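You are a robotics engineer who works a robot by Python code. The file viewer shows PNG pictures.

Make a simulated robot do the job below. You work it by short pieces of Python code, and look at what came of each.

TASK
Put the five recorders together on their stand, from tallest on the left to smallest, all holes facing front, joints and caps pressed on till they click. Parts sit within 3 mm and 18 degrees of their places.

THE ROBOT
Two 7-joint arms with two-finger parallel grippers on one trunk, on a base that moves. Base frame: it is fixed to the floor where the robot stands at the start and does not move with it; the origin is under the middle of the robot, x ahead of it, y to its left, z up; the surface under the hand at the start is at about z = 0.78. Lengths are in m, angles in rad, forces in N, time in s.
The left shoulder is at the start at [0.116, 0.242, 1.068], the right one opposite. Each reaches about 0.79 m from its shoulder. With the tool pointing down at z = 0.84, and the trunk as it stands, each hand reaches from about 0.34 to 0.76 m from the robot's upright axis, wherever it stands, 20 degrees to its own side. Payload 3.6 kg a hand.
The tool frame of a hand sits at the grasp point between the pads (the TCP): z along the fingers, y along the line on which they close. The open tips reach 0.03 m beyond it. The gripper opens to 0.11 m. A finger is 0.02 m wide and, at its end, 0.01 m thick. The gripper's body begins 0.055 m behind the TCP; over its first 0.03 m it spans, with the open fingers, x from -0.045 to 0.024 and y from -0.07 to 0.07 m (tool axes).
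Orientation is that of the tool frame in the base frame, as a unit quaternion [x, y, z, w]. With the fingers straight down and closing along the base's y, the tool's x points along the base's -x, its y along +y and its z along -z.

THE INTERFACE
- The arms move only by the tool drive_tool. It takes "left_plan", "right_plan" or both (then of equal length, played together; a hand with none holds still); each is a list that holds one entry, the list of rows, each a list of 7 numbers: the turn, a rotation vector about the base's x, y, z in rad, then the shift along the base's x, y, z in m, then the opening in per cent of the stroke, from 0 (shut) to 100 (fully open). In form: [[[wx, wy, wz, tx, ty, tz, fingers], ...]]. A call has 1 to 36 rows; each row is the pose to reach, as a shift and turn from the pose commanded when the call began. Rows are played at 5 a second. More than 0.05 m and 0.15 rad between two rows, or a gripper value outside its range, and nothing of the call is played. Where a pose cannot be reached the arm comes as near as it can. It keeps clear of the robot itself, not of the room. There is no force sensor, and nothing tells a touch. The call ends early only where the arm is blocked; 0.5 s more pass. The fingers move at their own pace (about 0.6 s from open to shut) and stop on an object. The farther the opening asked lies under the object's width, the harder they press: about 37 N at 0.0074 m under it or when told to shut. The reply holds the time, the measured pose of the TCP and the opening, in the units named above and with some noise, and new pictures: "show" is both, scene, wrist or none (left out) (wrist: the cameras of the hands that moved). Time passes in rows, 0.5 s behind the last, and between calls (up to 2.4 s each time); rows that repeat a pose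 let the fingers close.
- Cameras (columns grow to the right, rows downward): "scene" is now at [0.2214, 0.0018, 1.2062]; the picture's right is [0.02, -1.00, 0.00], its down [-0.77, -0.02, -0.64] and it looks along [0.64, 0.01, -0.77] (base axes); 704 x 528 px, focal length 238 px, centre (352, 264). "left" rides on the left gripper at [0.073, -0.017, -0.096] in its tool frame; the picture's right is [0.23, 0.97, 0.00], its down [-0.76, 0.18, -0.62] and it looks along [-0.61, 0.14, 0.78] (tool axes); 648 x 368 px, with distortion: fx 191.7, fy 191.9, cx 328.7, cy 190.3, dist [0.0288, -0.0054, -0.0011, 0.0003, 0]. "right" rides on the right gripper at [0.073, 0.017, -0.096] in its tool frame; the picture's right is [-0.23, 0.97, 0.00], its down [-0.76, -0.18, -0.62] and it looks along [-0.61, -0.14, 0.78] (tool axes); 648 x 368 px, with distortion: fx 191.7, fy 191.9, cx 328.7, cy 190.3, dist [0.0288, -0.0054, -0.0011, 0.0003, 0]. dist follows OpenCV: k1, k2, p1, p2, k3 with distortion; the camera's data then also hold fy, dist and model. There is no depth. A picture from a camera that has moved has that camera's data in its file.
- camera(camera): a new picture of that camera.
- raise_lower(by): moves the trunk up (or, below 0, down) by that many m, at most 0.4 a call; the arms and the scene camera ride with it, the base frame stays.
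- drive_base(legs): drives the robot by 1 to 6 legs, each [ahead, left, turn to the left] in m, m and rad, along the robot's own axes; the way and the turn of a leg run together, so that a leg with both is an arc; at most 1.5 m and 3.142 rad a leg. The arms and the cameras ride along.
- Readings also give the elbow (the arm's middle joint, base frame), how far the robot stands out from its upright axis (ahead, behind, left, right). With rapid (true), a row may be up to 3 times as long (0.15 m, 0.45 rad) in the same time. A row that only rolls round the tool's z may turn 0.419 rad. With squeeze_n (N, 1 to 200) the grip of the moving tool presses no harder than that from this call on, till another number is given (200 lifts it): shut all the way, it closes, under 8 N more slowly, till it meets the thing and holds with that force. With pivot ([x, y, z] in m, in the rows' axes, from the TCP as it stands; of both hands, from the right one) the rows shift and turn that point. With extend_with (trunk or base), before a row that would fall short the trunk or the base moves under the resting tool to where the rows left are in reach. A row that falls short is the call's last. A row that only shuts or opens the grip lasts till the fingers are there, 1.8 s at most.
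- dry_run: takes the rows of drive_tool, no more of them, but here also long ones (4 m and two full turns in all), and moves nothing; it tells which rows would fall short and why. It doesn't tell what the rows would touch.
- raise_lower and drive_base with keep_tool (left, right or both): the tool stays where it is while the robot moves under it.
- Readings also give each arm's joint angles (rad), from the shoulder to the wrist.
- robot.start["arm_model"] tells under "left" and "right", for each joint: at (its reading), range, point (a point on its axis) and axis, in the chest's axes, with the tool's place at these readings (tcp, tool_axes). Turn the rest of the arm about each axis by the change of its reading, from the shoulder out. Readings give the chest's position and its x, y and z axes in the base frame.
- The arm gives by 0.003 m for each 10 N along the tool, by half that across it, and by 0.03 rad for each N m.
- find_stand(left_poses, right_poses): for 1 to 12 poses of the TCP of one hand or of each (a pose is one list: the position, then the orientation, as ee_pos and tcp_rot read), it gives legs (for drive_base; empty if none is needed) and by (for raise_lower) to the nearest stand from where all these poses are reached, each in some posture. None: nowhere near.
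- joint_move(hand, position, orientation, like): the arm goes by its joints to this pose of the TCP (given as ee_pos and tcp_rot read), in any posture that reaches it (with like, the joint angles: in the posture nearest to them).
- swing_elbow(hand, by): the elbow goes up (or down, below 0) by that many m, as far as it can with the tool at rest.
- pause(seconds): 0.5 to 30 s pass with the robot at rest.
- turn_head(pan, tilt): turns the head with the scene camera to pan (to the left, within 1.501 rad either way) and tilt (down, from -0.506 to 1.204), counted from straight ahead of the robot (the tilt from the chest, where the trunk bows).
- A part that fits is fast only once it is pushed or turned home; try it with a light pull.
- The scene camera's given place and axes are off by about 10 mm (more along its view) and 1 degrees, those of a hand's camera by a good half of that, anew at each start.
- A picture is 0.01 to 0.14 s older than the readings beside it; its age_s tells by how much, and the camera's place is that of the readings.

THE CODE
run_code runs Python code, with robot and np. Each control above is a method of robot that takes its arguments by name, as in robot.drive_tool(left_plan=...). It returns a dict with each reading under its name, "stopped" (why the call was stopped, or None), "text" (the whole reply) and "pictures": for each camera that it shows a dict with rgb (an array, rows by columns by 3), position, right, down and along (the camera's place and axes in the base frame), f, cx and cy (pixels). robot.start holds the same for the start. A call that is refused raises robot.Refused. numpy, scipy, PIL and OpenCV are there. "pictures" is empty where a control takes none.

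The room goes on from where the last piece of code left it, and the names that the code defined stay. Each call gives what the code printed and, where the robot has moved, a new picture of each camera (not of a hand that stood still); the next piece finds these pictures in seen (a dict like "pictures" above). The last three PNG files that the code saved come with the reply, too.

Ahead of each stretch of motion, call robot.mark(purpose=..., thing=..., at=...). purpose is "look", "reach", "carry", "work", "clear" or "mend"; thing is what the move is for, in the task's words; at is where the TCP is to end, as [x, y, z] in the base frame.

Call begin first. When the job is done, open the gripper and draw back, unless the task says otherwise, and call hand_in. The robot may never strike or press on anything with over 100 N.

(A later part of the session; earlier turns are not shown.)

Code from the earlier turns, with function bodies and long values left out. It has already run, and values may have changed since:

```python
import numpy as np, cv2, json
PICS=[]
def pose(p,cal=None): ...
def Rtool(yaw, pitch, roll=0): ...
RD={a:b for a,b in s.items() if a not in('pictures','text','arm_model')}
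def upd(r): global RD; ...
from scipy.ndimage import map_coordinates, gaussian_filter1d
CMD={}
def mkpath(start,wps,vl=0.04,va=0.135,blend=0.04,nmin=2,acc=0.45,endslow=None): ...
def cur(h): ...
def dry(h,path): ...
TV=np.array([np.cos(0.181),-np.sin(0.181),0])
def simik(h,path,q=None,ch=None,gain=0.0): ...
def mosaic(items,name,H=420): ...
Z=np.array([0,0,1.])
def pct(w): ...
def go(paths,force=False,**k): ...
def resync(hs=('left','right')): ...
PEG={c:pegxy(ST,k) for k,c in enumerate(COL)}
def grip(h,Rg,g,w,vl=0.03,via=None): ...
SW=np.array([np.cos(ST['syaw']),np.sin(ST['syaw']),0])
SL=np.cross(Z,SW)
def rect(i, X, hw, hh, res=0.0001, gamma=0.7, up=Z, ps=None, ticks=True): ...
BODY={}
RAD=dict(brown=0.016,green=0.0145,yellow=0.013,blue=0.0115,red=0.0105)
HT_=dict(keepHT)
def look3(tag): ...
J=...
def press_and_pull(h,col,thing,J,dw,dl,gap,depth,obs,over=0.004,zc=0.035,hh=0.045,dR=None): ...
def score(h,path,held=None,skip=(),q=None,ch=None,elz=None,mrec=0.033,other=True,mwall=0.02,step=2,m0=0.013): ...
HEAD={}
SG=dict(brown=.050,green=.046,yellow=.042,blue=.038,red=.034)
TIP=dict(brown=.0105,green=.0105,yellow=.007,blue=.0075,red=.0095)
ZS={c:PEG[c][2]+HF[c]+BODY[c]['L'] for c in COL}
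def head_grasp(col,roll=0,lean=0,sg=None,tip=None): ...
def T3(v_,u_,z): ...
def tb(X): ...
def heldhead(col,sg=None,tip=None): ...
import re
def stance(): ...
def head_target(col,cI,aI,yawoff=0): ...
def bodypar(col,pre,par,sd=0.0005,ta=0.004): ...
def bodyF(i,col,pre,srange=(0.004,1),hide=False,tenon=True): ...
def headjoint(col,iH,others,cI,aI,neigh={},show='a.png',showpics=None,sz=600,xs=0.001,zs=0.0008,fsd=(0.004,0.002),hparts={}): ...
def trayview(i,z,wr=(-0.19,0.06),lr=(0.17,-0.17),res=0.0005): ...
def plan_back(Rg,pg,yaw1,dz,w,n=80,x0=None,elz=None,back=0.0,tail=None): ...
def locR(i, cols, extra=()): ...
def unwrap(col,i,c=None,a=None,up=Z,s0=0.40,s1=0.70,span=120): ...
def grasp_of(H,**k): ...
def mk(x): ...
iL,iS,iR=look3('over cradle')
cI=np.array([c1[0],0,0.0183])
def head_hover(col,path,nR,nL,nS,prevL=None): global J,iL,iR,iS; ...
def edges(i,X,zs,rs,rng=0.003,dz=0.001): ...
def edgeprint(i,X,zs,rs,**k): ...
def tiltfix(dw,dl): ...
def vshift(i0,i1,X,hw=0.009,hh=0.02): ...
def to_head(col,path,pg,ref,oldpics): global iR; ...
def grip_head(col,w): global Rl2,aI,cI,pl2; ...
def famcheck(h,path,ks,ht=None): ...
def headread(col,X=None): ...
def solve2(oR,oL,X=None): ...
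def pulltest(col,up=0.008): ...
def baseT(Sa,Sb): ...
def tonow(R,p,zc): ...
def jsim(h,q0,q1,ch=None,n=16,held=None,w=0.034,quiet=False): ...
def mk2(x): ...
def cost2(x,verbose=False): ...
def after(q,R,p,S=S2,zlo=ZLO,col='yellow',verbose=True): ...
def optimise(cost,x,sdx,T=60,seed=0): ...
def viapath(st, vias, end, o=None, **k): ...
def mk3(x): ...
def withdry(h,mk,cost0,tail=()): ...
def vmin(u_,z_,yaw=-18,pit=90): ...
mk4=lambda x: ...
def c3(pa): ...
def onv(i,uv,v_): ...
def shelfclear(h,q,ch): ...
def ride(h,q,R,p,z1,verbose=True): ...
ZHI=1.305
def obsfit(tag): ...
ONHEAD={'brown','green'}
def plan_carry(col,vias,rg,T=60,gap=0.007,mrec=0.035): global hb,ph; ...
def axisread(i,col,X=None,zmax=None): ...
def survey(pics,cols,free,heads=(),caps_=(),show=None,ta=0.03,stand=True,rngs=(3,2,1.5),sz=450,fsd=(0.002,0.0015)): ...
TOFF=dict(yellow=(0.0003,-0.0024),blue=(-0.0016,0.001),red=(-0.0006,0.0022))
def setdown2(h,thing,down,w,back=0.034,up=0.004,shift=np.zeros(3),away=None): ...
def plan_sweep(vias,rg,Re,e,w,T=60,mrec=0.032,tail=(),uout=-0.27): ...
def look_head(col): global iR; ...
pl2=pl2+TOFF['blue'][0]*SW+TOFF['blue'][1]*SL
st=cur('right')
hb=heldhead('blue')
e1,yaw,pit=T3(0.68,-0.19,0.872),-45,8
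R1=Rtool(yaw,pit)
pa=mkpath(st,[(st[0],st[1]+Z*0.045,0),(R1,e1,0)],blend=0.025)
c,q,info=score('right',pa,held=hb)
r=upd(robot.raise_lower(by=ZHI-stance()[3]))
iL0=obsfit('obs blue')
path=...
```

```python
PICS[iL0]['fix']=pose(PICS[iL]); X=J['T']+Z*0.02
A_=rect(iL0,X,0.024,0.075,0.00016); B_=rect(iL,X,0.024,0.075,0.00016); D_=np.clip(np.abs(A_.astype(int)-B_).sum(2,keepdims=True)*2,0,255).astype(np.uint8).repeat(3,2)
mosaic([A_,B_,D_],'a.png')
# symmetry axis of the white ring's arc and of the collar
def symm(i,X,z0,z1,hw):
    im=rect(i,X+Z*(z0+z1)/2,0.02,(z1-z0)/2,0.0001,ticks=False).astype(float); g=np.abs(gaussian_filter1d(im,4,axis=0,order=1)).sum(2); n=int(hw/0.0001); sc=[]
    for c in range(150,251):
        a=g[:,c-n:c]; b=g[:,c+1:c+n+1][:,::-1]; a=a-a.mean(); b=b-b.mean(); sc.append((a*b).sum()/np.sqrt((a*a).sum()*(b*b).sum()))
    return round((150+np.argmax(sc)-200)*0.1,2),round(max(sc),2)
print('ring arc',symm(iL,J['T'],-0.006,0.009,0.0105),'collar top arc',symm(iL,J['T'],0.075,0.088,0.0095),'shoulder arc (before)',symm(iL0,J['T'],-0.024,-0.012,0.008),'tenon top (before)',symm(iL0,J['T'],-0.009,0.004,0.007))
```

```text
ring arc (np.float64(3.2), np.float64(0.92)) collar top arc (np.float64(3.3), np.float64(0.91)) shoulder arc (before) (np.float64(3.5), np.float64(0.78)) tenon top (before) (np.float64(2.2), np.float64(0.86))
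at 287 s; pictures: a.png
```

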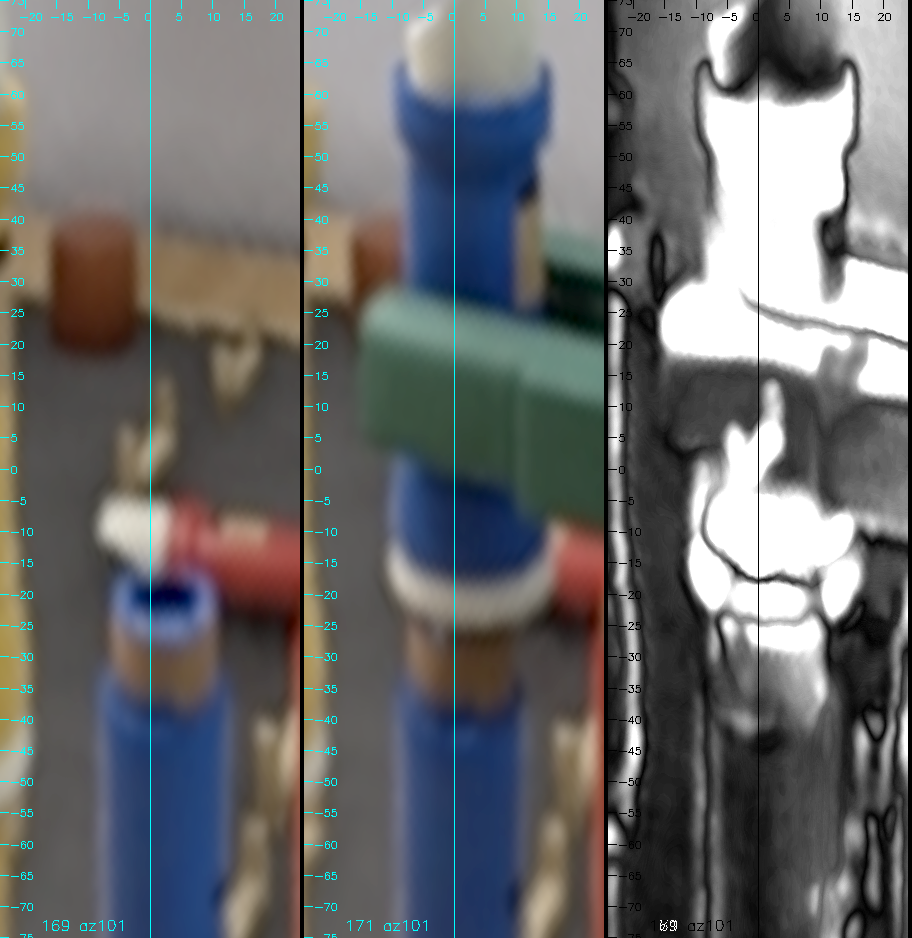

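```python
J['al']=Z.copy(); J['d']=np.array([0,0,0.0047])
j1,k1=press_and_pull('right','blue','blue head joint',J,-0.0019,-0.00105,0.0047,0.0142,'left',hh=0.04,dR=tiltfix(0.002,0.002))
```

```text
off right [-1.  -0.2 -3.8] [ 2.6  3.1 -0.6]
right n 10 wall {'elbow': 0.249, 'wrist': 0.544, 'j6': 0.498, 'cam': 0.552} zmin 0.909 ikerr 0.0000 lim 0.38 qend [ 0.31  0.37 -1.28  1.98 -0.32 -2.45  2.4 ] elb [ 0.28  -0.213  1.014]
right at [0.4615 0.0189 1.0226] err mm [-2.   0.5  3.1] mrad [ -2.8 -14.1  -2.4] w 0.0201 q [0.307, 0.372, -1.278, 1.984, -0.34, -2.449, 2.389] elb [0.2783, -0.2106, 1.0135] t 289.2
at 289 s; pictures: scene, right, b.png
```

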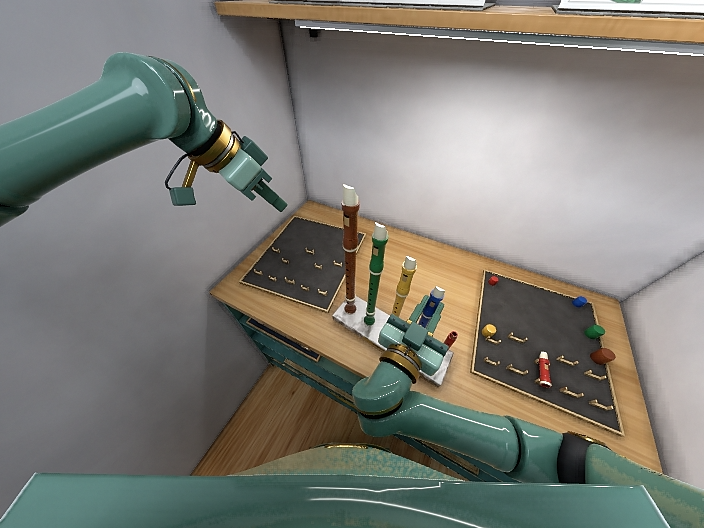

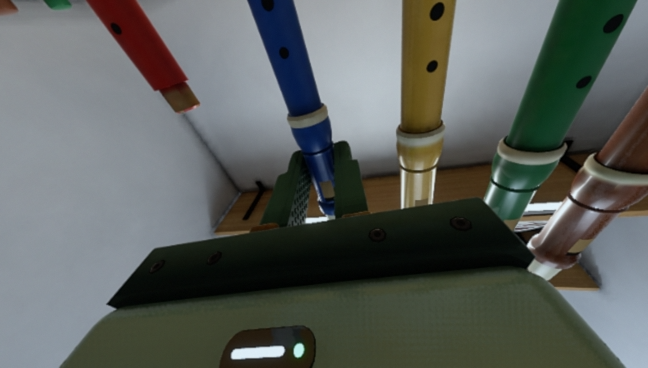

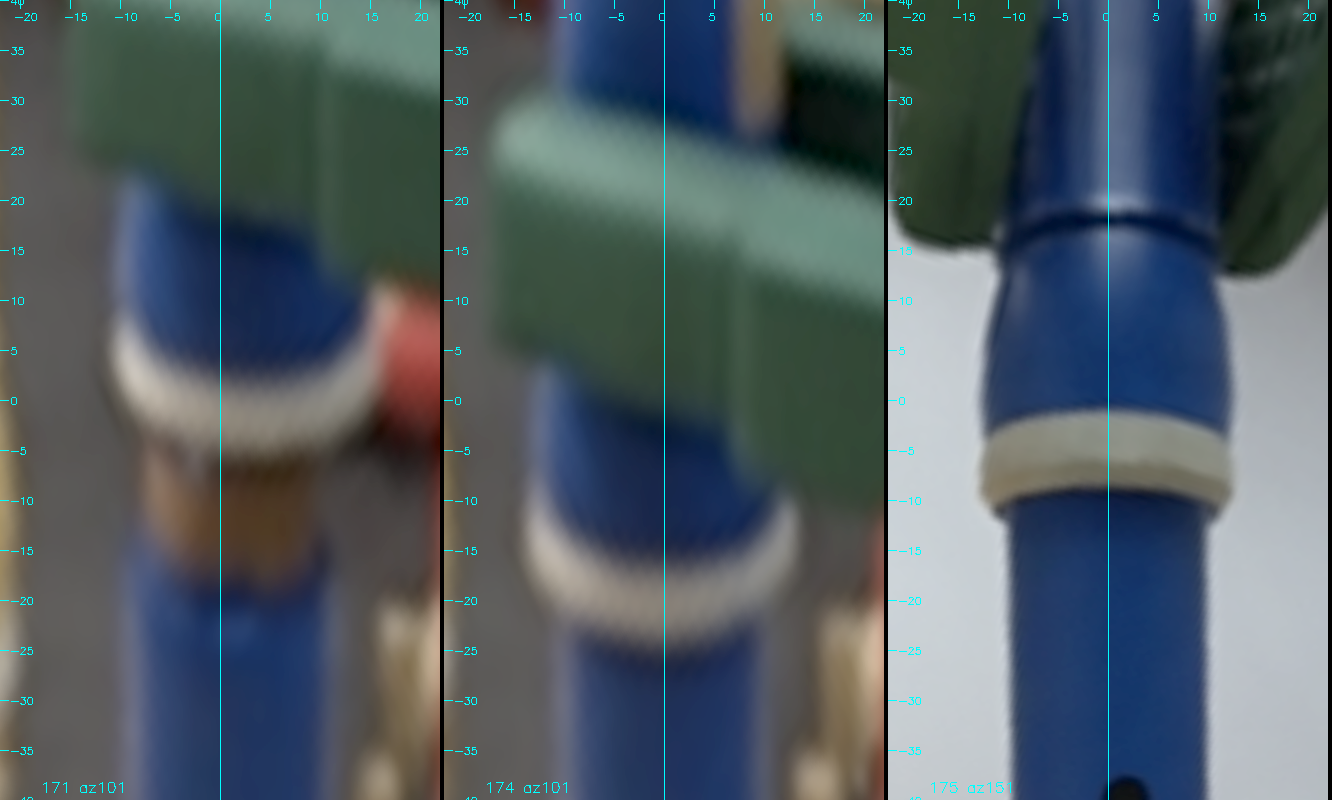

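```python
pulltest('blue',0.0075)
```

```text
right at [0.4621 0.0185 1.0276] err mm [-1.5  0.   0.6] mrad [0.9 1.6 1.6] w 0.0201 q [0.305, 0.374, -1.271, 2.011, -0.33, -2.449, 2.367] elb [0.2791, -0.2149, 1.0127] t 289.9
body rise (np.float64(2.9), 0.99) head rise (np.float64(3.8), 1.0)
at 290 s; pictures: scene, right, b.png
```

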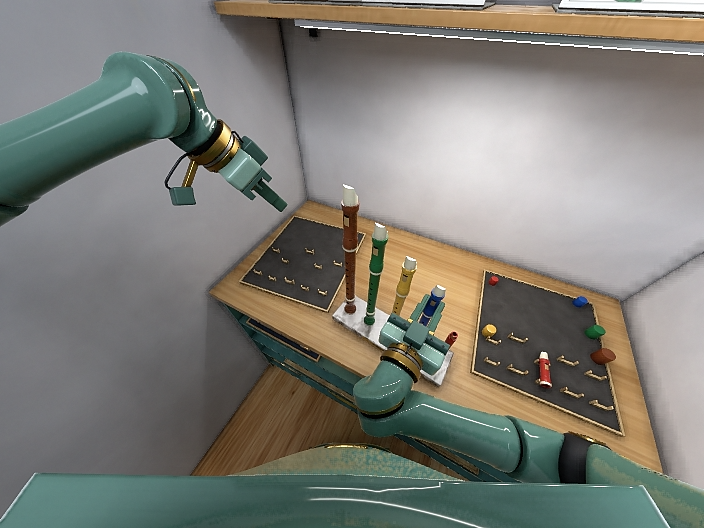

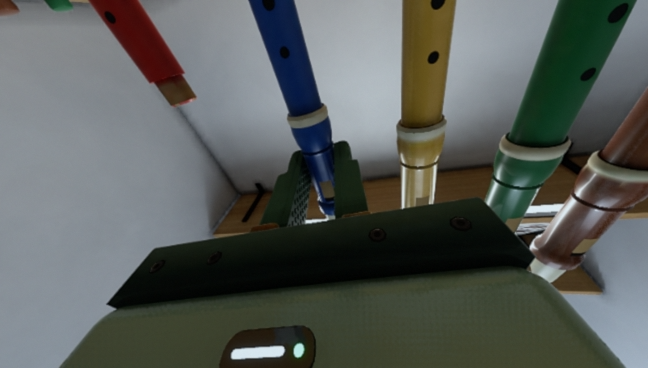

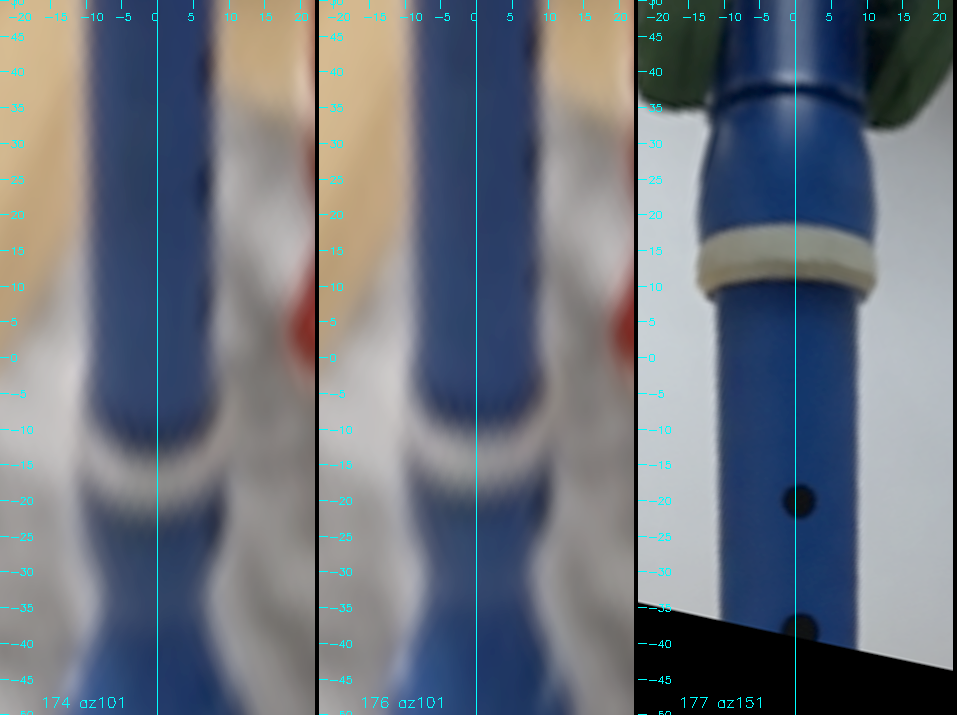

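```python
setdown2('right','blue head joint',0.0046,0.036,0.031,0.005,SW*0.0006)
HT_['blue']=ZS['blue']-PEG['blue'][2]+HEAD['blue']['L']; RAD['blue']=0.0125; ONHEAD.add('blue')
ids=look3('blue head on'); print(tb(CMD['right'][1]))
Rg,pg=head_grasp('red'); print(tb(pg)); w=0.030
path=plan_sweep([[0.412,0.06,1.025,-18,90],[0.435,-0.06,0.985,-18,78],[0.53,-0.2,0.93,-10,20]],[[.012,.02,.015,5,4],[.02,.03,.025,8,10],[.03,.03,.025,8,15]],Rg,pg+Z*0.045,w,T=45,tail=[(Rg,pg,pct(w))])
famcheck('right',path,range(2,len(path),3))
```

```text
right n 6 wall {'elbow': 0.249, 'wrist': 0.544, 'j6': 0.499, 'cam': 0.553} zmin 0.912 ikerr 0.0001 lim 0.36 qend [ 0.26  0.32 -1.3   2.02 -0.37 -2.51  2.37] elb [ 0.262 -0.203  1.004]
right at [0.432  0.0264 1.0288] err mm [-2.6 -1.4  1.4] mrad [-0.9 -1.5  0.9] w 0.0354 q [0.244, 0.325, -1.295, 2.018, -0.394, -2.491, 2.361] elb [0.2577, -0.2025, 1.0069] t 291.9
[178, 179, 180]
[0.423 0.106 1.027]
[ 0.561 -0.224  0.827]
opt 83 315.8 [0.4, 0.067, 1.032, -20.882, 90.476, 0.435, -0.104, 0.978, -16.741, 94.15, 0.556, -0.158, 0.871, -21.947, 21.783]
(np.float64(25.817370133819416), array([ 0.397 ,  1.2747, -1.0212,  1.5486,  1.5229, -1.0752,  0.9991]), {'viol': 0.0, 'tab': 0.09, 'wall': 0.037, 'arm': 0.303, 'lim': 0.16, 'dq': 0.27, 'n': 20, 'elb': array([ 0.31, -0.42,  1.2 ]), 'prof': [20, 39, 33, 43, 67, 74, 68, 66, 66, 71, 80, 93, 99, 99, 99, 99, 99, 99, 99, 99]}) right hand would fall short: row 1, 2, 3 (row 1: the arm would meet the robot's body; short by 0.01 m and 0.017 rad; another posture of the arm reaches the last pose; with extend_with the robot looks for a place from which the rows are in reach)
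2 sim elb z 1.02 1.02:137 1.02:137 1.02:137 1.02:137 1.01:137 1.01:137 1.01:137 1.01:137 1.01:137 1.01:137
5 sim elb z 1.09 1.09:127 1.09:127 1.09:127 1.09:127 1.08:127 1.08:127 1.08:127 1.08:127 1.07:127 1.07:127
8 sim elb z 1.15 1.17:116 1.17:116 1.17:116 1.16:116 1.16:116 1.15:116 1.15:116 1.14:116 1.13:116 1.13:116 1.12:116 1.11:116
11 sim elb z 1.22 1.24:119 1.24:119 1.23:119 1.23:119 1.23:119 1.22:119 1.22:119 1.21:119 1.21:119 1.20:119 1.19:119 1.18:119 1.16:119
14 sim elb z 1.24 1.26:158 1.26:158 1.26:158 1.25:158 1.25:158 1.24:158 1.24:158 1.24:158 1.23:158 1.22:158 1.21:158 1.20:158 1.18:158
17 sim elb z 1.23 1.26:200 1.25:200 1.25:200 1.25:200 1.24:200 1.24:200 1.23:200 1.23:200 1.22:200 1.21:200 1.20:199 1.18:199 1.17:199
at 292 s; pictures: scene, right
```

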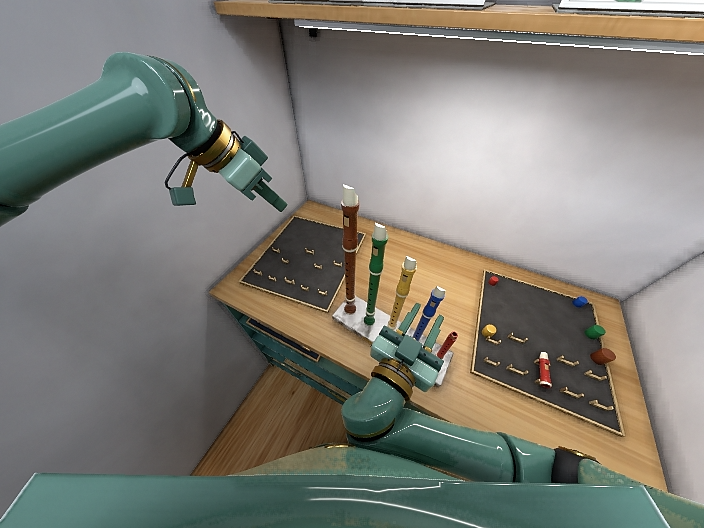

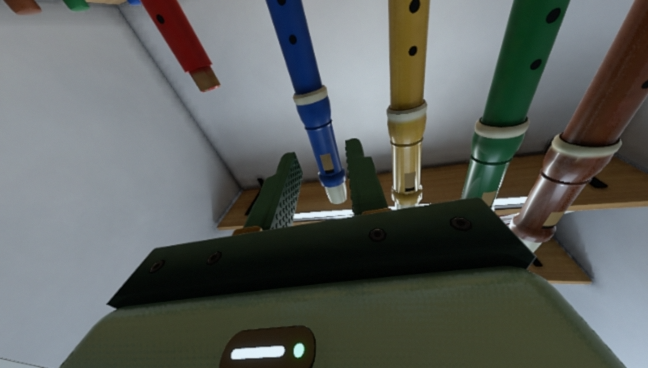

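```python
for z_ in(1.027,1.01,0.99):
    st=cur('right'); out=[]
    for yaw,pit in((-18,90),(-18,98),(-28,90)):
        row=[]
        for u_ in(0.09,0.06,0.03,0.0):
            R=Rtool(yaw,pit); vs=np.arange(0.45,0.37,-0.005); P=[(st[0],st[1]+TV*0.02,0)]+[(R,T3(v_,u_,z_),0) for v_ in vs]; t=dry('right',P)
            k=int(re.search(r'row (\d+)',t).group(1)) if t!='every row is in reach' else len(vs)+2; row.append(float(round(vs[k-3],3)) if k>2 else 9)
        out.append(row)
    print(z_,out)
```

```text
1.027 [[0.425, 0.425, 0.425, 0.415], [0.395, 0.4, 0.4, 0.4], [0.41, 0.415, 0.42, 0.415]]
1.01 [[0.41, 0.41, 0.41, 0.405], [0.38, 0.385, 0.385, 0.38], [0.395, 0.405, 0.405, 0.405]]
0.99 [[0.39, 0.39, 0.39, 0.385], [0.37, 0.37, 0.37, 0.37], [0.37, 0.38, 0.385, 0.38]]
at 292 s; pictures: scene
```

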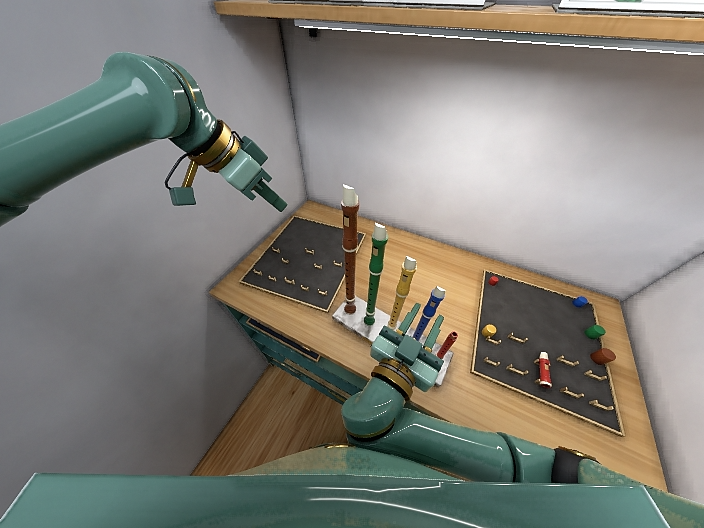

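```python
import inspect
print(stance(), tb(cur('right')[1]) if True else None)
```

```text
(np.float64(0.058), np.float64(0.0839), np.float64(25.9), 1.3031) [0.423 0.106 1.027]
at 292 s; pictures: none, as the robot has not moved
```

```python
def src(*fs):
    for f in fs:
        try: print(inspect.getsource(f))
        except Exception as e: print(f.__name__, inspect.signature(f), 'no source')
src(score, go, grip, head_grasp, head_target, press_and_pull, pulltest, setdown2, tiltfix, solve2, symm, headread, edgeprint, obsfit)
```

```text
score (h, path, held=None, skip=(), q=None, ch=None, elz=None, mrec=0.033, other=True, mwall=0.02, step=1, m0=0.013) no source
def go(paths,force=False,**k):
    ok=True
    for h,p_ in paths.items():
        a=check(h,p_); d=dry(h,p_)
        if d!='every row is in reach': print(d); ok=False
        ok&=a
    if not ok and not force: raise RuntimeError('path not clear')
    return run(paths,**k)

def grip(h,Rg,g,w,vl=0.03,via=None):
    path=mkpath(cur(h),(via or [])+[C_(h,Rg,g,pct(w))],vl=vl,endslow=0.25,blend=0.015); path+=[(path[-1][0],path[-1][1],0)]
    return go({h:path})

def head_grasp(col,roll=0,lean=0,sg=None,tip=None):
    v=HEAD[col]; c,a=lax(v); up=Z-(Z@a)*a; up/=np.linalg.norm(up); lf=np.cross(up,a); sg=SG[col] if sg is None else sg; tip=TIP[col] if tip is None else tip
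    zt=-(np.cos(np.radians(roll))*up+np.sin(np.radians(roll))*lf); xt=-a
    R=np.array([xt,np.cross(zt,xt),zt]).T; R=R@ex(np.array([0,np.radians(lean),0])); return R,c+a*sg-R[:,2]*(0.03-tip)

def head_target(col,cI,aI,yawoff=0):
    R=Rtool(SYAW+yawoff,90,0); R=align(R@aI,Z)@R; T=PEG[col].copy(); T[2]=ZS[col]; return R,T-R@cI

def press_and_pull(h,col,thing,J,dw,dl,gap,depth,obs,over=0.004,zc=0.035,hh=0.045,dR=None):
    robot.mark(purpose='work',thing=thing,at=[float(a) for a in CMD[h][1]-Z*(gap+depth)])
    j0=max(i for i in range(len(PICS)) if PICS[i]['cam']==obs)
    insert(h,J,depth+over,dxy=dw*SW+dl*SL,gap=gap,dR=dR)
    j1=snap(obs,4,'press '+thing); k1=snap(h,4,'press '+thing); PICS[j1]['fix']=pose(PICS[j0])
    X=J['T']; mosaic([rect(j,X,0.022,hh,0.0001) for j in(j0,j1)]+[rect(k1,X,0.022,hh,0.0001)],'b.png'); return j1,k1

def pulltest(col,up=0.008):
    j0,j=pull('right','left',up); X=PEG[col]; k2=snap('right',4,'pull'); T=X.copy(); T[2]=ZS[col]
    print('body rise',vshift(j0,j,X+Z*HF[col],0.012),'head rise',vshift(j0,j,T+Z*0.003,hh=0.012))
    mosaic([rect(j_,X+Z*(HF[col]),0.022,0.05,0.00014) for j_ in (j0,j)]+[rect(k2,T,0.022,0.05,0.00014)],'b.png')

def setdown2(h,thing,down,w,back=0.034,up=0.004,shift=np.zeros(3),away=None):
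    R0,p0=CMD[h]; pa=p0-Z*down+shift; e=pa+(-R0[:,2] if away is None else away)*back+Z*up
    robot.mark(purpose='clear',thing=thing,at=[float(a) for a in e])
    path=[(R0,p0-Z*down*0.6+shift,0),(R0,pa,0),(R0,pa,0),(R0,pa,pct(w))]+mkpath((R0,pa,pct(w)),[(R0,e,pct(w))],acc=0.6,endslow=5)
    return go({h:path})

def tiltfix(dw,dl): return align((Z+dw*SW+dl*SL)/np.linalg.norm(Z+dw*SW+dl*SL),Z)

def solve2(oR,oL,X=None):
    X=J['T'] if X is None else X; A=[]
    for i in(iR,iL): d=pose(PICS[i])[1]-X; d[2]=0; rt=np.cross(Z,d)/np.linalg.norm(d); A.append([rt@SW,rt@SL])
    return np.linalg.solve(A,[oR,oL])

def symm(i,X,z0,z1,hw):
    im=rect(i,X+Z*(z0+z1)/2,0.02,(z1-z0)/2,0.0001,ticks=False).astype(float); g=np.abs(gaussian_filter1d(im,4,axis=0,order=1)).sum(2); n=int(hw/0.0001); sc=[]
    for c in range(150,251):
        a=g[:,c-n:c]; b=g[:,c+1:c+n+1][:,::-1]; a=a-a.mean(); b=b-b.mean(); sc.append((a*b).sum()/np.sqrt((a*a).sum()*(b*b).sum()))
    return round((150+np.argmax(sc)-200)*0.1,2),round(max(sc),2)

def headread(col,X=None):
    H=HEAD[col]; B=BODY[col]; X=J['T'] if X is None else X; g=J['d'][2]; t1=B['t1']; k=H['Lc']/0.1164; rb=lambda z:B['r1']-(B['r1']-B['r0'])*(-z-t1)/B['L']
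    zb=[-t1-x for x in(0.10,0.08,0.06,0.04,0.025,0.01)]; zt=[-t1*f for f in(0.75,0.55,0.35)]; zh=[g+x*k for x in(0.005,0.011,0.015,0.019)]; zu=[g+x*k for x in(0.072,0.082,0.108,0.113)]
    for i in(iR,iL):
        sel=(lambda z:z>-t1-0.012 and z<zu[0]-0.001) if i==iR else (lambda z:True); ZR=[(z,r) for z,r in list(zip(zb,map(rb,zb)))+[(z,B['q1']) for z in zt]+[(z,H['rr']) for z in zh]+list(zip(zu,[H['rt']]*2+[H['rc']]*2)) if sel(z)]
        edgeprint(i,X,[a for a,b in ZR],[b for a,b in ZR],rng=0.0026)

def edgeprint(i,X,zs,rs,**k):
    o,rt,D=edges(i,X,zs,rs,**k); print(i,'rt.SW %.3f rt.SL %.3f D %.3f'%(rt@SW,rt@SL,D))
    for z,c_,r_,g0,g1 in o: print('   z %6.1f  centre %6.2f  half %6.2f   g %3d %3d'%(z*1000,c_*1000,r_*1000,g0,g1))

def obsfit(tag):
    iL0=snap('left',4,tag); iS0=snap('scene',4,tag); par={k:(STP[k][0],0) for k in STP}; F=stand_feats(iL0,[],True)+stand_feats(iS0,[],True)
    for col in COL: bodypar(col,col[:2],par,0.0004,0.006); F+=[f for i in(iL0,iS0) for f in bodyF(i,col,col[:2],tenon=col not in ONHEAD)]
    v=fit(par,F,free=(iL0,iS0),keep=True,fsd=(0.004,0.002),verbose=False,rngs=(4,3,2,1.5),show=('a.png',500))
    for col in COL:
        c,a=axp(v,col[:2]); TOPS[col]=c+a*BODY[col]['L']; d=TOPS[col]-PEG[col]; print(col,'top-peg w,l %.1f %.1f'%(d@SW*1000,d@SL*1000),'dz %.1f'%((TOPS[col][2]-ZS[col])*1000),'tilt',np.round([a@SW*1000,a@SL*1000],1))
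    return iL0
at 292 s; pictures: none, as the robot has not moved
```

```python
print(tb(pg), HEAD['red'], SG['red'], TIP['red'], TOFF['red'])
path=plan_sweep([[0.418,0.08,1.015,-19,95],[0.43,-0.07,0.985,-18,90],[0.54,-0.17,0.91,-15,22]],
 [[0.012,0.02,0.015,5,8],[0.04,0.05,0.04,25,30],[0.04,0.04,0.03,25,22]],Rg,pg+Z*0.045,0.030,T=90,tail=[(Rg,pg,pct(0.03))])
print(len(path)); print([np.round(tb(p[1]),3).tolist() for p in path])
```

```text
[ 0.561 -0.224  0.827] {'x': np.float64(0.4778374079650031), 'y': np.float64(-0.31614191294312777), 'z': np.float64(0.8059724879031355), 'yaw': np.float64(-0.14704340207602098), 'pit': np.float64(0.0024885865507163567), 'L': 0.089, 'rr': np.float64(0.010787074646020479), 'rt': np.float64(0.009361540069558985), 'rc': np.float64(0.010574082314389947), 'rb': np.float64(0.008889943817660527), 'Lc': np.float64(0.06688477407931248), 'Lr': np.float64(0.005553057751355112)} 0.034 0.0095 (-0.0006, 0.0022)
opt 458 25.6 [0.393, 0.08, 1.021, -14.594, 93.247, 0.401, 0.002, 0.987, -23.34, 103.233, 0.445, -0.082, 0.866, -3.798, 14.037]
(np.float64(25.611550166296563), array([ 0.4317,  1.2806, -1.0672,  1.5486,  1.5272, -1.061 ,  0.9999]), {'viol': 0.0, 'tab': 0.096, 'wall': 0.042, 'arm': 0.313, 'lim': 0.15, 'dq': 0.24, 'n': 21, 'elb': array([ 0.31, -0.42,  1.2 ]), 'prof': [20, 40, 32, 35, 36, 42, 46, 52, 52, 49, 47, 48, 53, 61, 79, 99, 99, 99, 99, 99, 99]}) every row is in reach
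20
[[0.417, 0.097, 1.025], [0.408, 0.073, 1.018], [0.404, 0.036, 1.006], [0.403, -0.001, 0.993], [0.409, -0.028, 0.979], [0.417, -0.038, 0.97], [0.426, -0.047, 0.961], [0.434, -0.056, 0.952], [0.442, -0.065, 0.943], [0.45, -0.075, 0.934], [0.459, -0.084, 0.925], [0.467, -0.093, 0.916], [0.475, -0.102, 0.907], [0.484, -0.112, 0.898], [0.492, -0.121, 0.889], [0.505, -0.138, 0.881], [0.526, -0.17, 0.876], [0.545, -0.199, 0.874], [0.557, -0.217, 0.872], [0.561, -0.224, 0.872]]
at 292 s; pictures: scene
```

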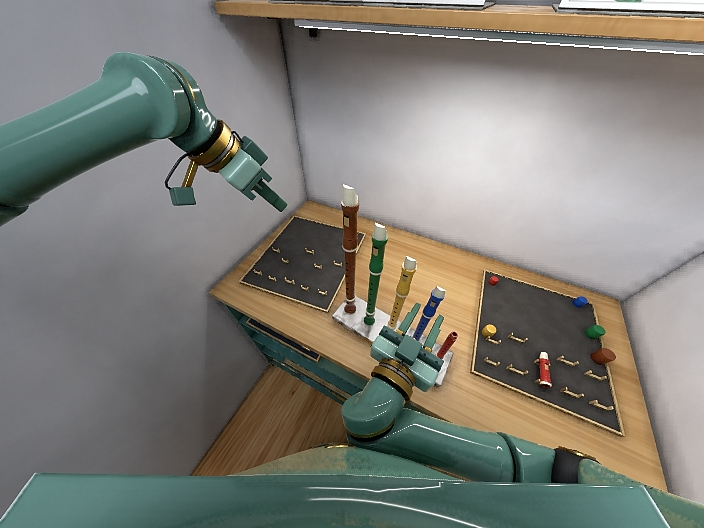

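```python
sm=simik('right',path); print([np.round(a[0],2).tolist() for a in sm[::4]])
robot.mark(purpose='reach',thing='red head joint',at=[float(a) for a in pg])
go({'right':path}); print(np.round(RD['right_joints'],2) if 'right_joints' in RD else list(RD.keys()))
look_head('red')
```

```text
[[0.24, 0.36, -1.32, 2.03, -0.41, -2.49, 2.38], [-0.03, 0.63, -1.22, 2.03, -0.52, -2.5, 2.68], [0.0, 0.91, -1.15, 2.3, -0.08, -2.18, 2.51], [0.19, 1.25, -1.09, 2.33, 0.44, -1.59, 2.22], [0.4, 1.4, -1.06, 1.95, 1.23, -1.08, 1.4]]
right n 20 wall {'elbow': 0.037, 'wrist': 0.194, 'j6': 0.235, 'cam': 0.211} zmin 0.858 ikerr 0.0002 lim 0.15 qend [ 0.46  1.39 -1.05  1.68  1.59 -1.13  1.05] elb [ 0.303 -0.429  1.232]
right at [ 0.512  -0.3213  0.8732] err mm [ 0.6 -0.2  1.6] mrad [ 3.6 -0.  -0.3] w 0.0297 q [0.112, 1.312, -0.602, 1.674, 1.566, -1.257, 1.047] elb [0.2838, -0.4282, 1.2079] t 296.8
['stopped', 'time_s', 'left_ee_pos', 'left_tcp_rot', 'left_width', 'left_joint angles', 'left_elbow', 'right_ee_pos', 'right_tcp_rot', 'right_width', 'right_joint angles', 'right_elbow', 'trunk travel left (down, up)', 'robot x, y, heading', 'stands out', 'chest position', 'chest axes', 'head pan, tilt', "left joints allow a turn about the tool's z of", 'left hand out of reach, approached as far as the arm can', "right joints allow a turn about the tool's z of"]
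x=0.4772(0.2) y=-0.3178(0.1) z=0.8070(0.6) yaw=-0.1453(3.0) pit=0.0097(8.4) rr=0.0109(0.1) rt=0.0096(0.1) rc=0.0106(0.1) rb=0.0089(0.1) Lc=0.0669(0.3) Lr=0.0056(0.1)
 res {181: (75, 0.11)}
moved by [-0.6 -1.7  1.   1.7]
off right [ 0.6 -0.2  1.6] [ 3.6 -0.  -0.3]
at 297 s; pictures: scene, right, a.png, b.png
```

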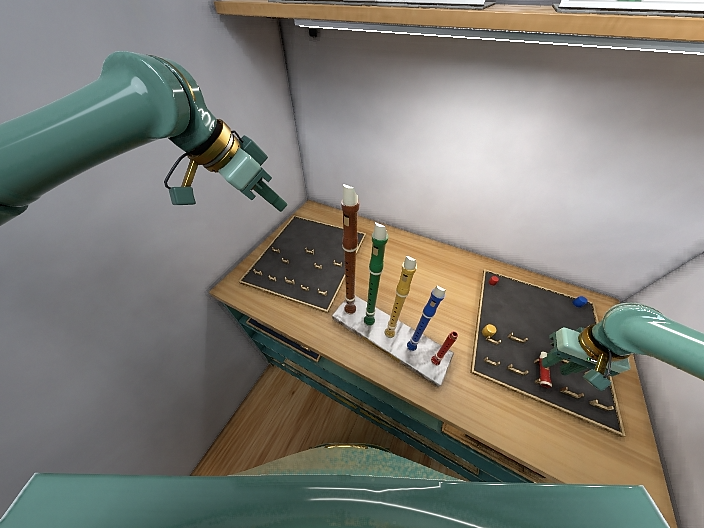

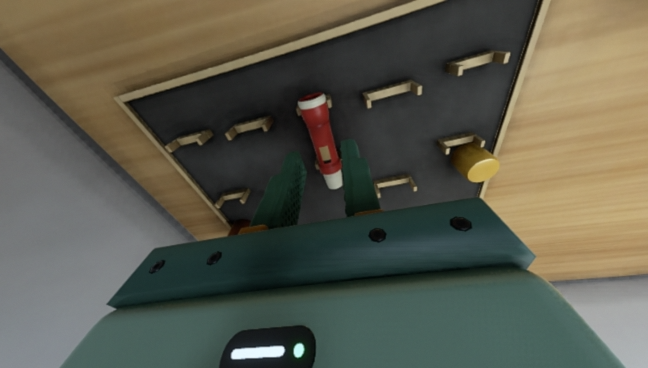

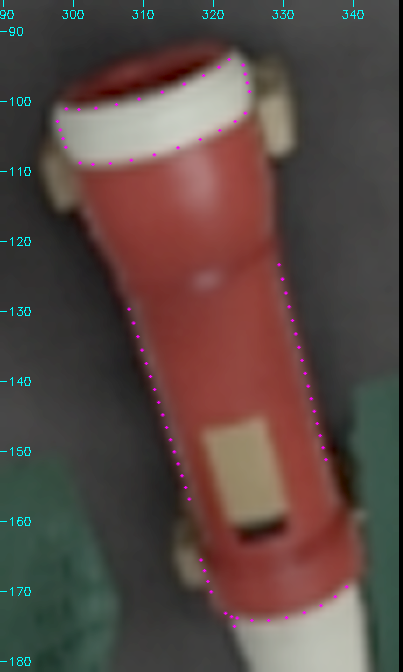

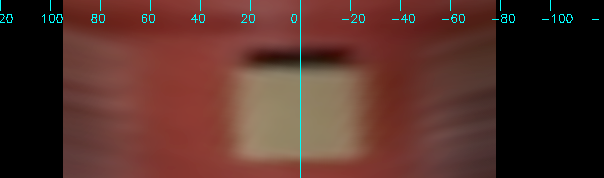

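```python
HEAD['red']['z']=0.8064
grip_head('red',0.030)
print(cI, RD['right_width'])
```

```text
right n 7 wall {'elbow': 0.038, 'wrist': 0.193, 'j6': 0.236, 'cam': 0.21} zmin 0.895 ikerr 0.0001 lim 0.85 qend [ 0.13  1.19 -0.63  1.54  1.48 -1.23  0.98] elb [ 0.284 -0.414  1.17 ]
right at [ 0.5097 -0.3234  0.825 ] err mm [-0.6 -0.9 -0.3] mrad [ 4.6  5.9 -2.4] w 0.0175 q [0.127, 1.187, -0.63, 1.534, 1.487, -1.227, 0.974] elb [0.286, -0.4134, 1.1709] t 298.8
rr=0.0109(0.1) rt=0.0096(0.1) x=0.0343(0.3) y=-0.0003(0.2) z=0.0184(0.8) ay=0.0014(3.4) az=0.0009(8.4)
 res {182: (38, 0.12)}
[0.0343 0.     0.02  ] 0.0175
at 299 s; pictures: scene, right, b.png
```

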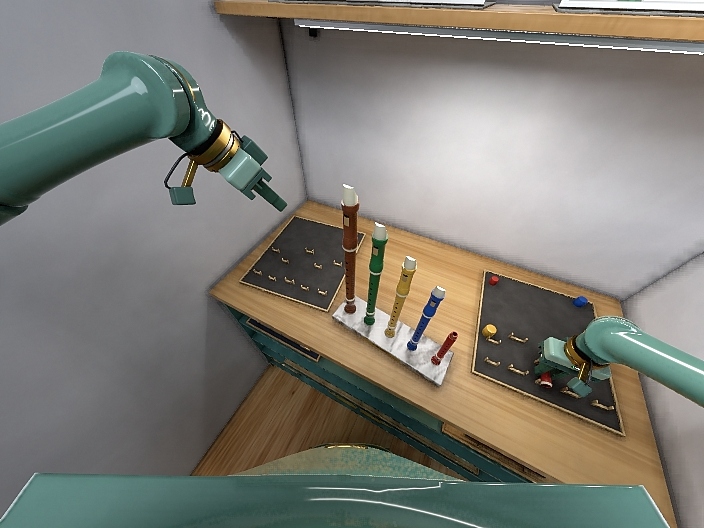

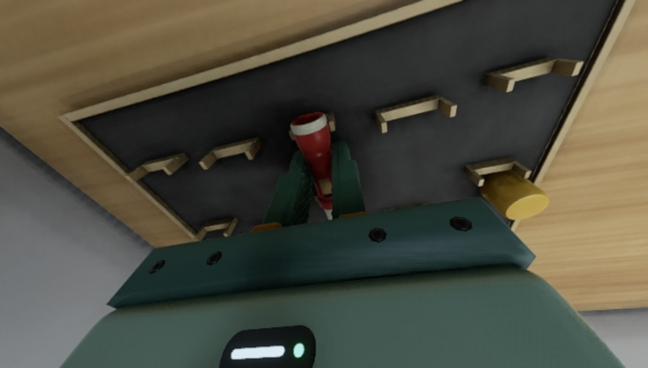

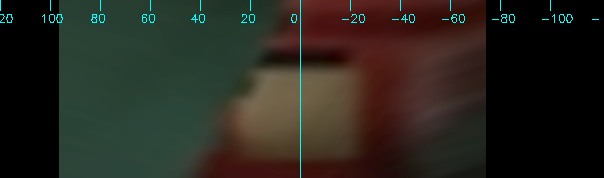

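```python
iL0=obsfit('before red head')
pl2=pl2+TOFF['red'][0]*SW+TOFF['red'][1]*SL
print(tb(pl2), tb(cur('right')[1]), BODY['red'])
x=tb(cur('right')[1])
path=plan_carry('red',[[x[0],x[1],x[2]+0.04,1.5,0],[0.51,-0.16,0.93,-6,30],[0.44,-0.04,1.015,-17,80]],
 [[0.004,0.004,0.01,3,3],[0.04,0.04,0.03,20,22],[0.04,0.04,0.02,15,15]],T=80,gap=0.009)
print([np.round(tb(p[1]),3).tolist() for p in path])
```

```text
brown top-peg w,l 2.7 1.4 dz 0.1 tilt [9.9 3. ]
green top-peg w,l 1.1 -0.2 dz 0.2 tilt [ 5.5 -1. ]
yellow top-peg w,l -0.0 -2.0 dz 0.2 tilt [-0.4 -9.7]
blue top-peg w,l -0.2 -0.5 dz 0.1 tilt [-2.8 -1.8]
red top-peg w,l -0.4 0.8 dz 0.5 tilt [-0.7  8. ]
[0.445 0.034 0.991] [ 0.56  -0.225  0.825] {'x': np.float64(0.6786448932659088), 'y': np.float64(0.36354068259608735), 'z': np.float64(0.8013323183236679), 'yaw': np.float64(3.078635513588127), 'pit': np.float64(0.02299119937146077), 'L': np.float64(0.11113476356780097), 'r0': np.float64(0.008018831666403955), 'r1': np.float64(0.009011125963311462), 't0': np.float64(0.007933149494294463), 't1': np.float64(0.012133528017519553), 'q0': np.float64(0.004976668324080262), 'q1': np.float64(0.006954741098940747), '_65_0': np.float64(-1.2919130932625047e-05), '_65_1': np.float64(8.304465845983482e-05), '_65_2': np.float64(-1.7082201699781465e-06), '_65_3': np.float64(-0.00017887640712381278), '_65_4': np.float64(-3.980106294466895e-05), '_65_5': np.float64(2.6763898009460976e-05), 'PS': {16: (array([[ 0.6113,  0.6198,  0.4921],
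       [ 0.7914, -0.4753, -0.3845],
       [-0.0044,  0.6245, -0.781 ]]), array([0.5683, 0.5433, 1.0149])), 65: (array([[-0.1569,  0.7839,  0.6007],
       [ 0.9876,  0.1237,  0.0964],
       [ 0.0013,  0.6084, -0.7936]]), array([0.5597, 0.3521, 0.97  ])), 5: (array([[-0.0424,  0.7796,  0.6248],
       [ 0.9991,  0.0346,  0.0246],
       [-0.0024,  0.6253, -0.7804]]), array([0.4623, 0.2423, 1.1706])), 6: (array([[ 0.989 , -0.1327,  0.0655],
       [-0.0645, -0.7847, -0.6166],
       [ 0.1332,  0.6055, -0.7846]]), array([0.7214, 0.4879, 1.0997])), 27: (array([[ 0.6751,  0.5768,  0.4599],
       [ 0.7377, -0.5241, -0.4256],
       [-0.0045,  0.6266, -0.7793]]), array([0.7071, 0.5596, 0.9961]))}, 'sd': {'x': np.float64(0.00017290284242610276), 'y': np.float64(9.641687903716628e-05), 'z': np.float64(0.00015477840325907403), 'yaw': np.float64(0.0010067892344492355), 'pit': np.float64(0.0016673922859500232), 'L': np.float64(0.00019007098624434907), 'r0': np.float64(8.199315594949464e-05), 'r1': np.float64(6.416622105286291e-05), 't0': np.float64(0.00019017603951019824), 't1': np.float64(0.00014118073823245601), 'q0': np.float64(0.00012338742044799042), 'q1': np.float64(6.235611648538529e-05), '_65_0': np.float64(0.0005100336062213331), '_65_1': np.float64(0.0005067833536685104), '_65_2': np.float64(0.0005097977817669333), '_65_3': np.float64(0.00013772540510620593), '_65_4': np.float64(0.00012062018475496172), '_65_5': np.float64(0.0002602810083856982)}}
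opt 462 21.8 [0.556, -0.215, 0.843, -1.858, 0.072, 0.534, -0.153, 0.899, -12.802, 31.375, 0.528, -0.039, 0.976, -4.894, 82.829]
(np.float64(21.8165473059772), array([-0.1142,  0.4229, -0.9277,  2.0343, -0.8517, -1.9149,  2.1709]), {'viol': 0.0, 'tab': 0.088, 'wall': 0.031, 'arm': 0.33, 'lim': 0.18, 'dq': 0.25, 'n': 18, 'elb': array([ 0.17, -0.26,  1.01]), 'prof': [99, 99, 99, 99, 95, 77, 62, 51, 43, 40, 40, 33, 56, 37, 28, 28, 28, 28]}) every row is in reach
arm [181, 187, 182, 164, 146, 129, 116, 106, 100, 95, 92, 90, 87, 87, 96, 102, 100]
[[0.559, -0.224, 0.833], [0.555, -0.216, 0.855], [0.549, -0.201, 0.868], [0.545, -0.185, 0.879], [0.54, -0.17, 0.889], [0.534, -0.155, 0.899], [0.527, -0.138, 0.912], [0.519, -0.122, 0.926], [0.512, -0.106, 0.939], [0.504, -0.089, 0.953], [0.496, -0.073, 0.967], [0.488, -0.057, 0.98], [0.478, -0.035, 0.995], [0.463, -0.004, 1.01], [0.452, 0.02, 1.019], [0.445, 0.034, 1.019], [0.445, 0.034, 1.013]]
at 299 s; pictures: scene, a.png
```

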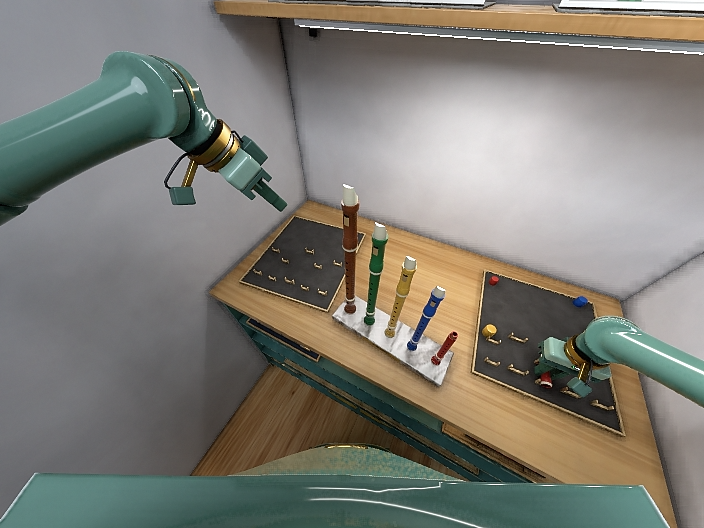

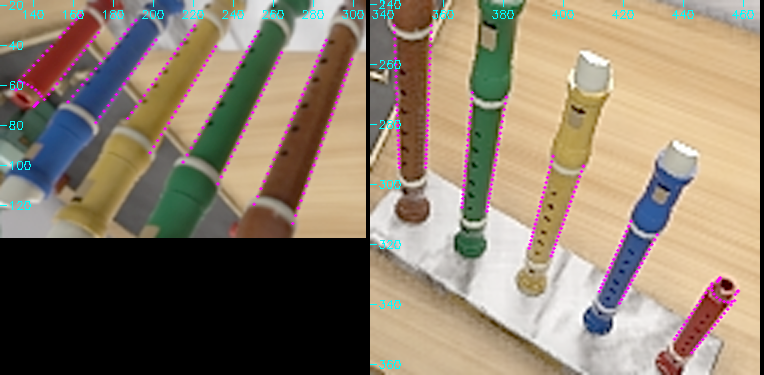

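```python
x=tb(cur('right')[1])
path=plan_carry('red',[[x[0]-0.001,x[1]+0.001,x[2]+0.042,1.5,0],[0.525,-0.14,0.915,-12.8,36],[0.475,-0.03,0.998,-12,80]],
 [[0.002,0.002,0.005,3,3],[0.03,0.03,0.03,15,15],[0.03,0.03,0.015,12,12]],T=50,gap=0.009)
print([np.round(tb(p[1]),3).tolist() for p in path])
```

```text
opt 314 20.8 [0.557, -0.221, 0.862, -2.223, -0.101, 0.539, -0.131, 0.917, -7.525, 34.243, 0.489, -0.056, 0.982, -8.992, 74.527]
(np.float64(20.846284803673843), array([-0.0923,  0.4374, -0.954 ,  2.0343, -0.8184, -1.9522,  2.1927]), {'viol': 0.0, 'tab': 0.088, 'wall': 0.031, 'arm': 0.33, 'lim': 0.16, 'dq': 0.24, 'n': 17, 'elb': array([ 0.18, -0.26,  1.01]), 'prof': [99, 99, 99, 99, 82, 65, 52, 42, 37, 35, 33, 53, 37, 28, 28, 28, 28]}) every row is in reach
arm [182, 190, 182, 160, 140, 121, 107, 99, 92, 88, 86, 82, 86, 95, 102, 100]
[[0.559, -0.225, 0.835], [0.556, -0.217, 0.861], [0.552, -0.197, 0.877], [0.548, -0.176, 0.889], [0.544, -0.156, 0.901], [0.539, -0.137, 0.914], [0.532, -0.12, 0.926], [0.523, -0.106, 0.939], [0.513, -0.092, 0.951], [0.504, -0.078, 0.964], [0.494, -0.064, 0.976], [0.48, -0.038, 0.992], [0.465, -0.006, 1.007], [0.452, 0.019, 1.018], [0.445, 0.034, 1.02], [0.445, 0.034, 1.013]]
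at 299 s; pictures: scene
```

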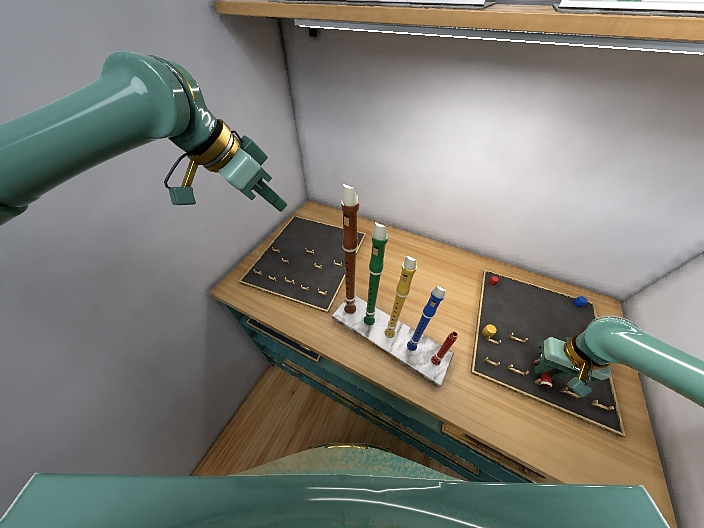

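```python
head_hover('red',path,['blue','yellow'],['blue','yellow'],[],iL0); headread('red')
```

```text
right n 16 wall {'elbow': 0.026, 'wrist': 0.194, 'j6': 0.239, 'cam': 0.208} zmin 0.896 ikerr 0.0002 lim 0.16 qend [-0.08  0.45 -0.96  2.13 -0.8  -1.97  2.11] elb [ 0.183 -0.267  1.01 ]
right at [ 0.4424 -0.0462  1.0135] err mm [-1.6  0.4  0.6] mrad [3.6 2.  0.8] w 0.0175 q [-0.089, 0.445, -0.955, 2.131, -0.805, -1.97, 2.114] elb [0.182, -0.2619, 1.0087] t 302.4
[185, 186, 187]
socket-tenon w,l,z mm [-1.54 -1.36  9.18] tilt up mrad [ 19.4 -10.5] tilt lo [-4.8 18.3] sd [0.5 0.6 0.6 5.4 5.5]
 top-peg [ -0.9    2.67 166.76] inhand [ 0.0342 -0.0004  0.0202] [-0.9999 -0.0049  0.0148] tool-cmd [-2.1 -0.1 -0.8]
 pert {187: [3.1, 0.7, 1.4, -0.6, -0.3, -1.2], 185: [-0.2, -0.3, 0.0, 0.1, -0.0, 0.1]}
187 rt.SW -0.178 rt.SL -0.984 D 0.121
   z  -22.1  centre   0.47  half   8.75   g 110  99
   z   -9.1  centre   0.10  half   7.00   g 119 113
   z   -6.7  centre   0.07  half   7.03   g 110 113
   z   -4.2  centre   0.02  half   7.03   g 113 113
   z   12.1  centre   1.60  half  10.97   g  51  49
   z   15.5  centre   1.65  half  10.92   g  49  38
   z   17.8  centre   1.65  half  10.97   g  75  61
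   z   20.1  centre   1.62  half  11.09   g  84  69
185 rt.SW -0.906 rt.SL -0.424 D 0.464
   z -112.1  centre   0.82  half   7.59   g  52  65
   z  -92.1  centre   0.80  half   7.35   g  31  32
   z  -72.1  centre   1.20  half   9.88   g  25  51
   z  -52.1  centre   0.35  half   9.05   g  26  21
   z  -37.1  centre   0.97  half   8.26   g  46  20
   z  -22.1  centre   0.02  half   8.80   g  23  22
   z   -9.1  centre   1.10  half   7.70   g  19   7
   z   -6.7  centre   1.22  half   7.98   g  23   7
   z   -4.2  centre  -1.03  half   5.83   g  22  13
   z   12.1  centre   1.45  half  12.02   g  71  25
   z   15.5  centre   1.65  half   9.92   g  33  52
   z   17.8  centre   0.47  half  11.04   g  23  21
   z   20.1  centre  -1.15  half   9.47   g  23  14
   z   50.5  centre   1.60  half   9.47   g  18  32
   z   56.3  centre  -0.00  half   7.62   g  38  21
   z   71.2  centre   1.12  half  10.71   g  47  69
   z   74.1  centre   1.12  half  10.91   g  49  73
at 302 s; pictures: scene, right, a.png, b.png
```

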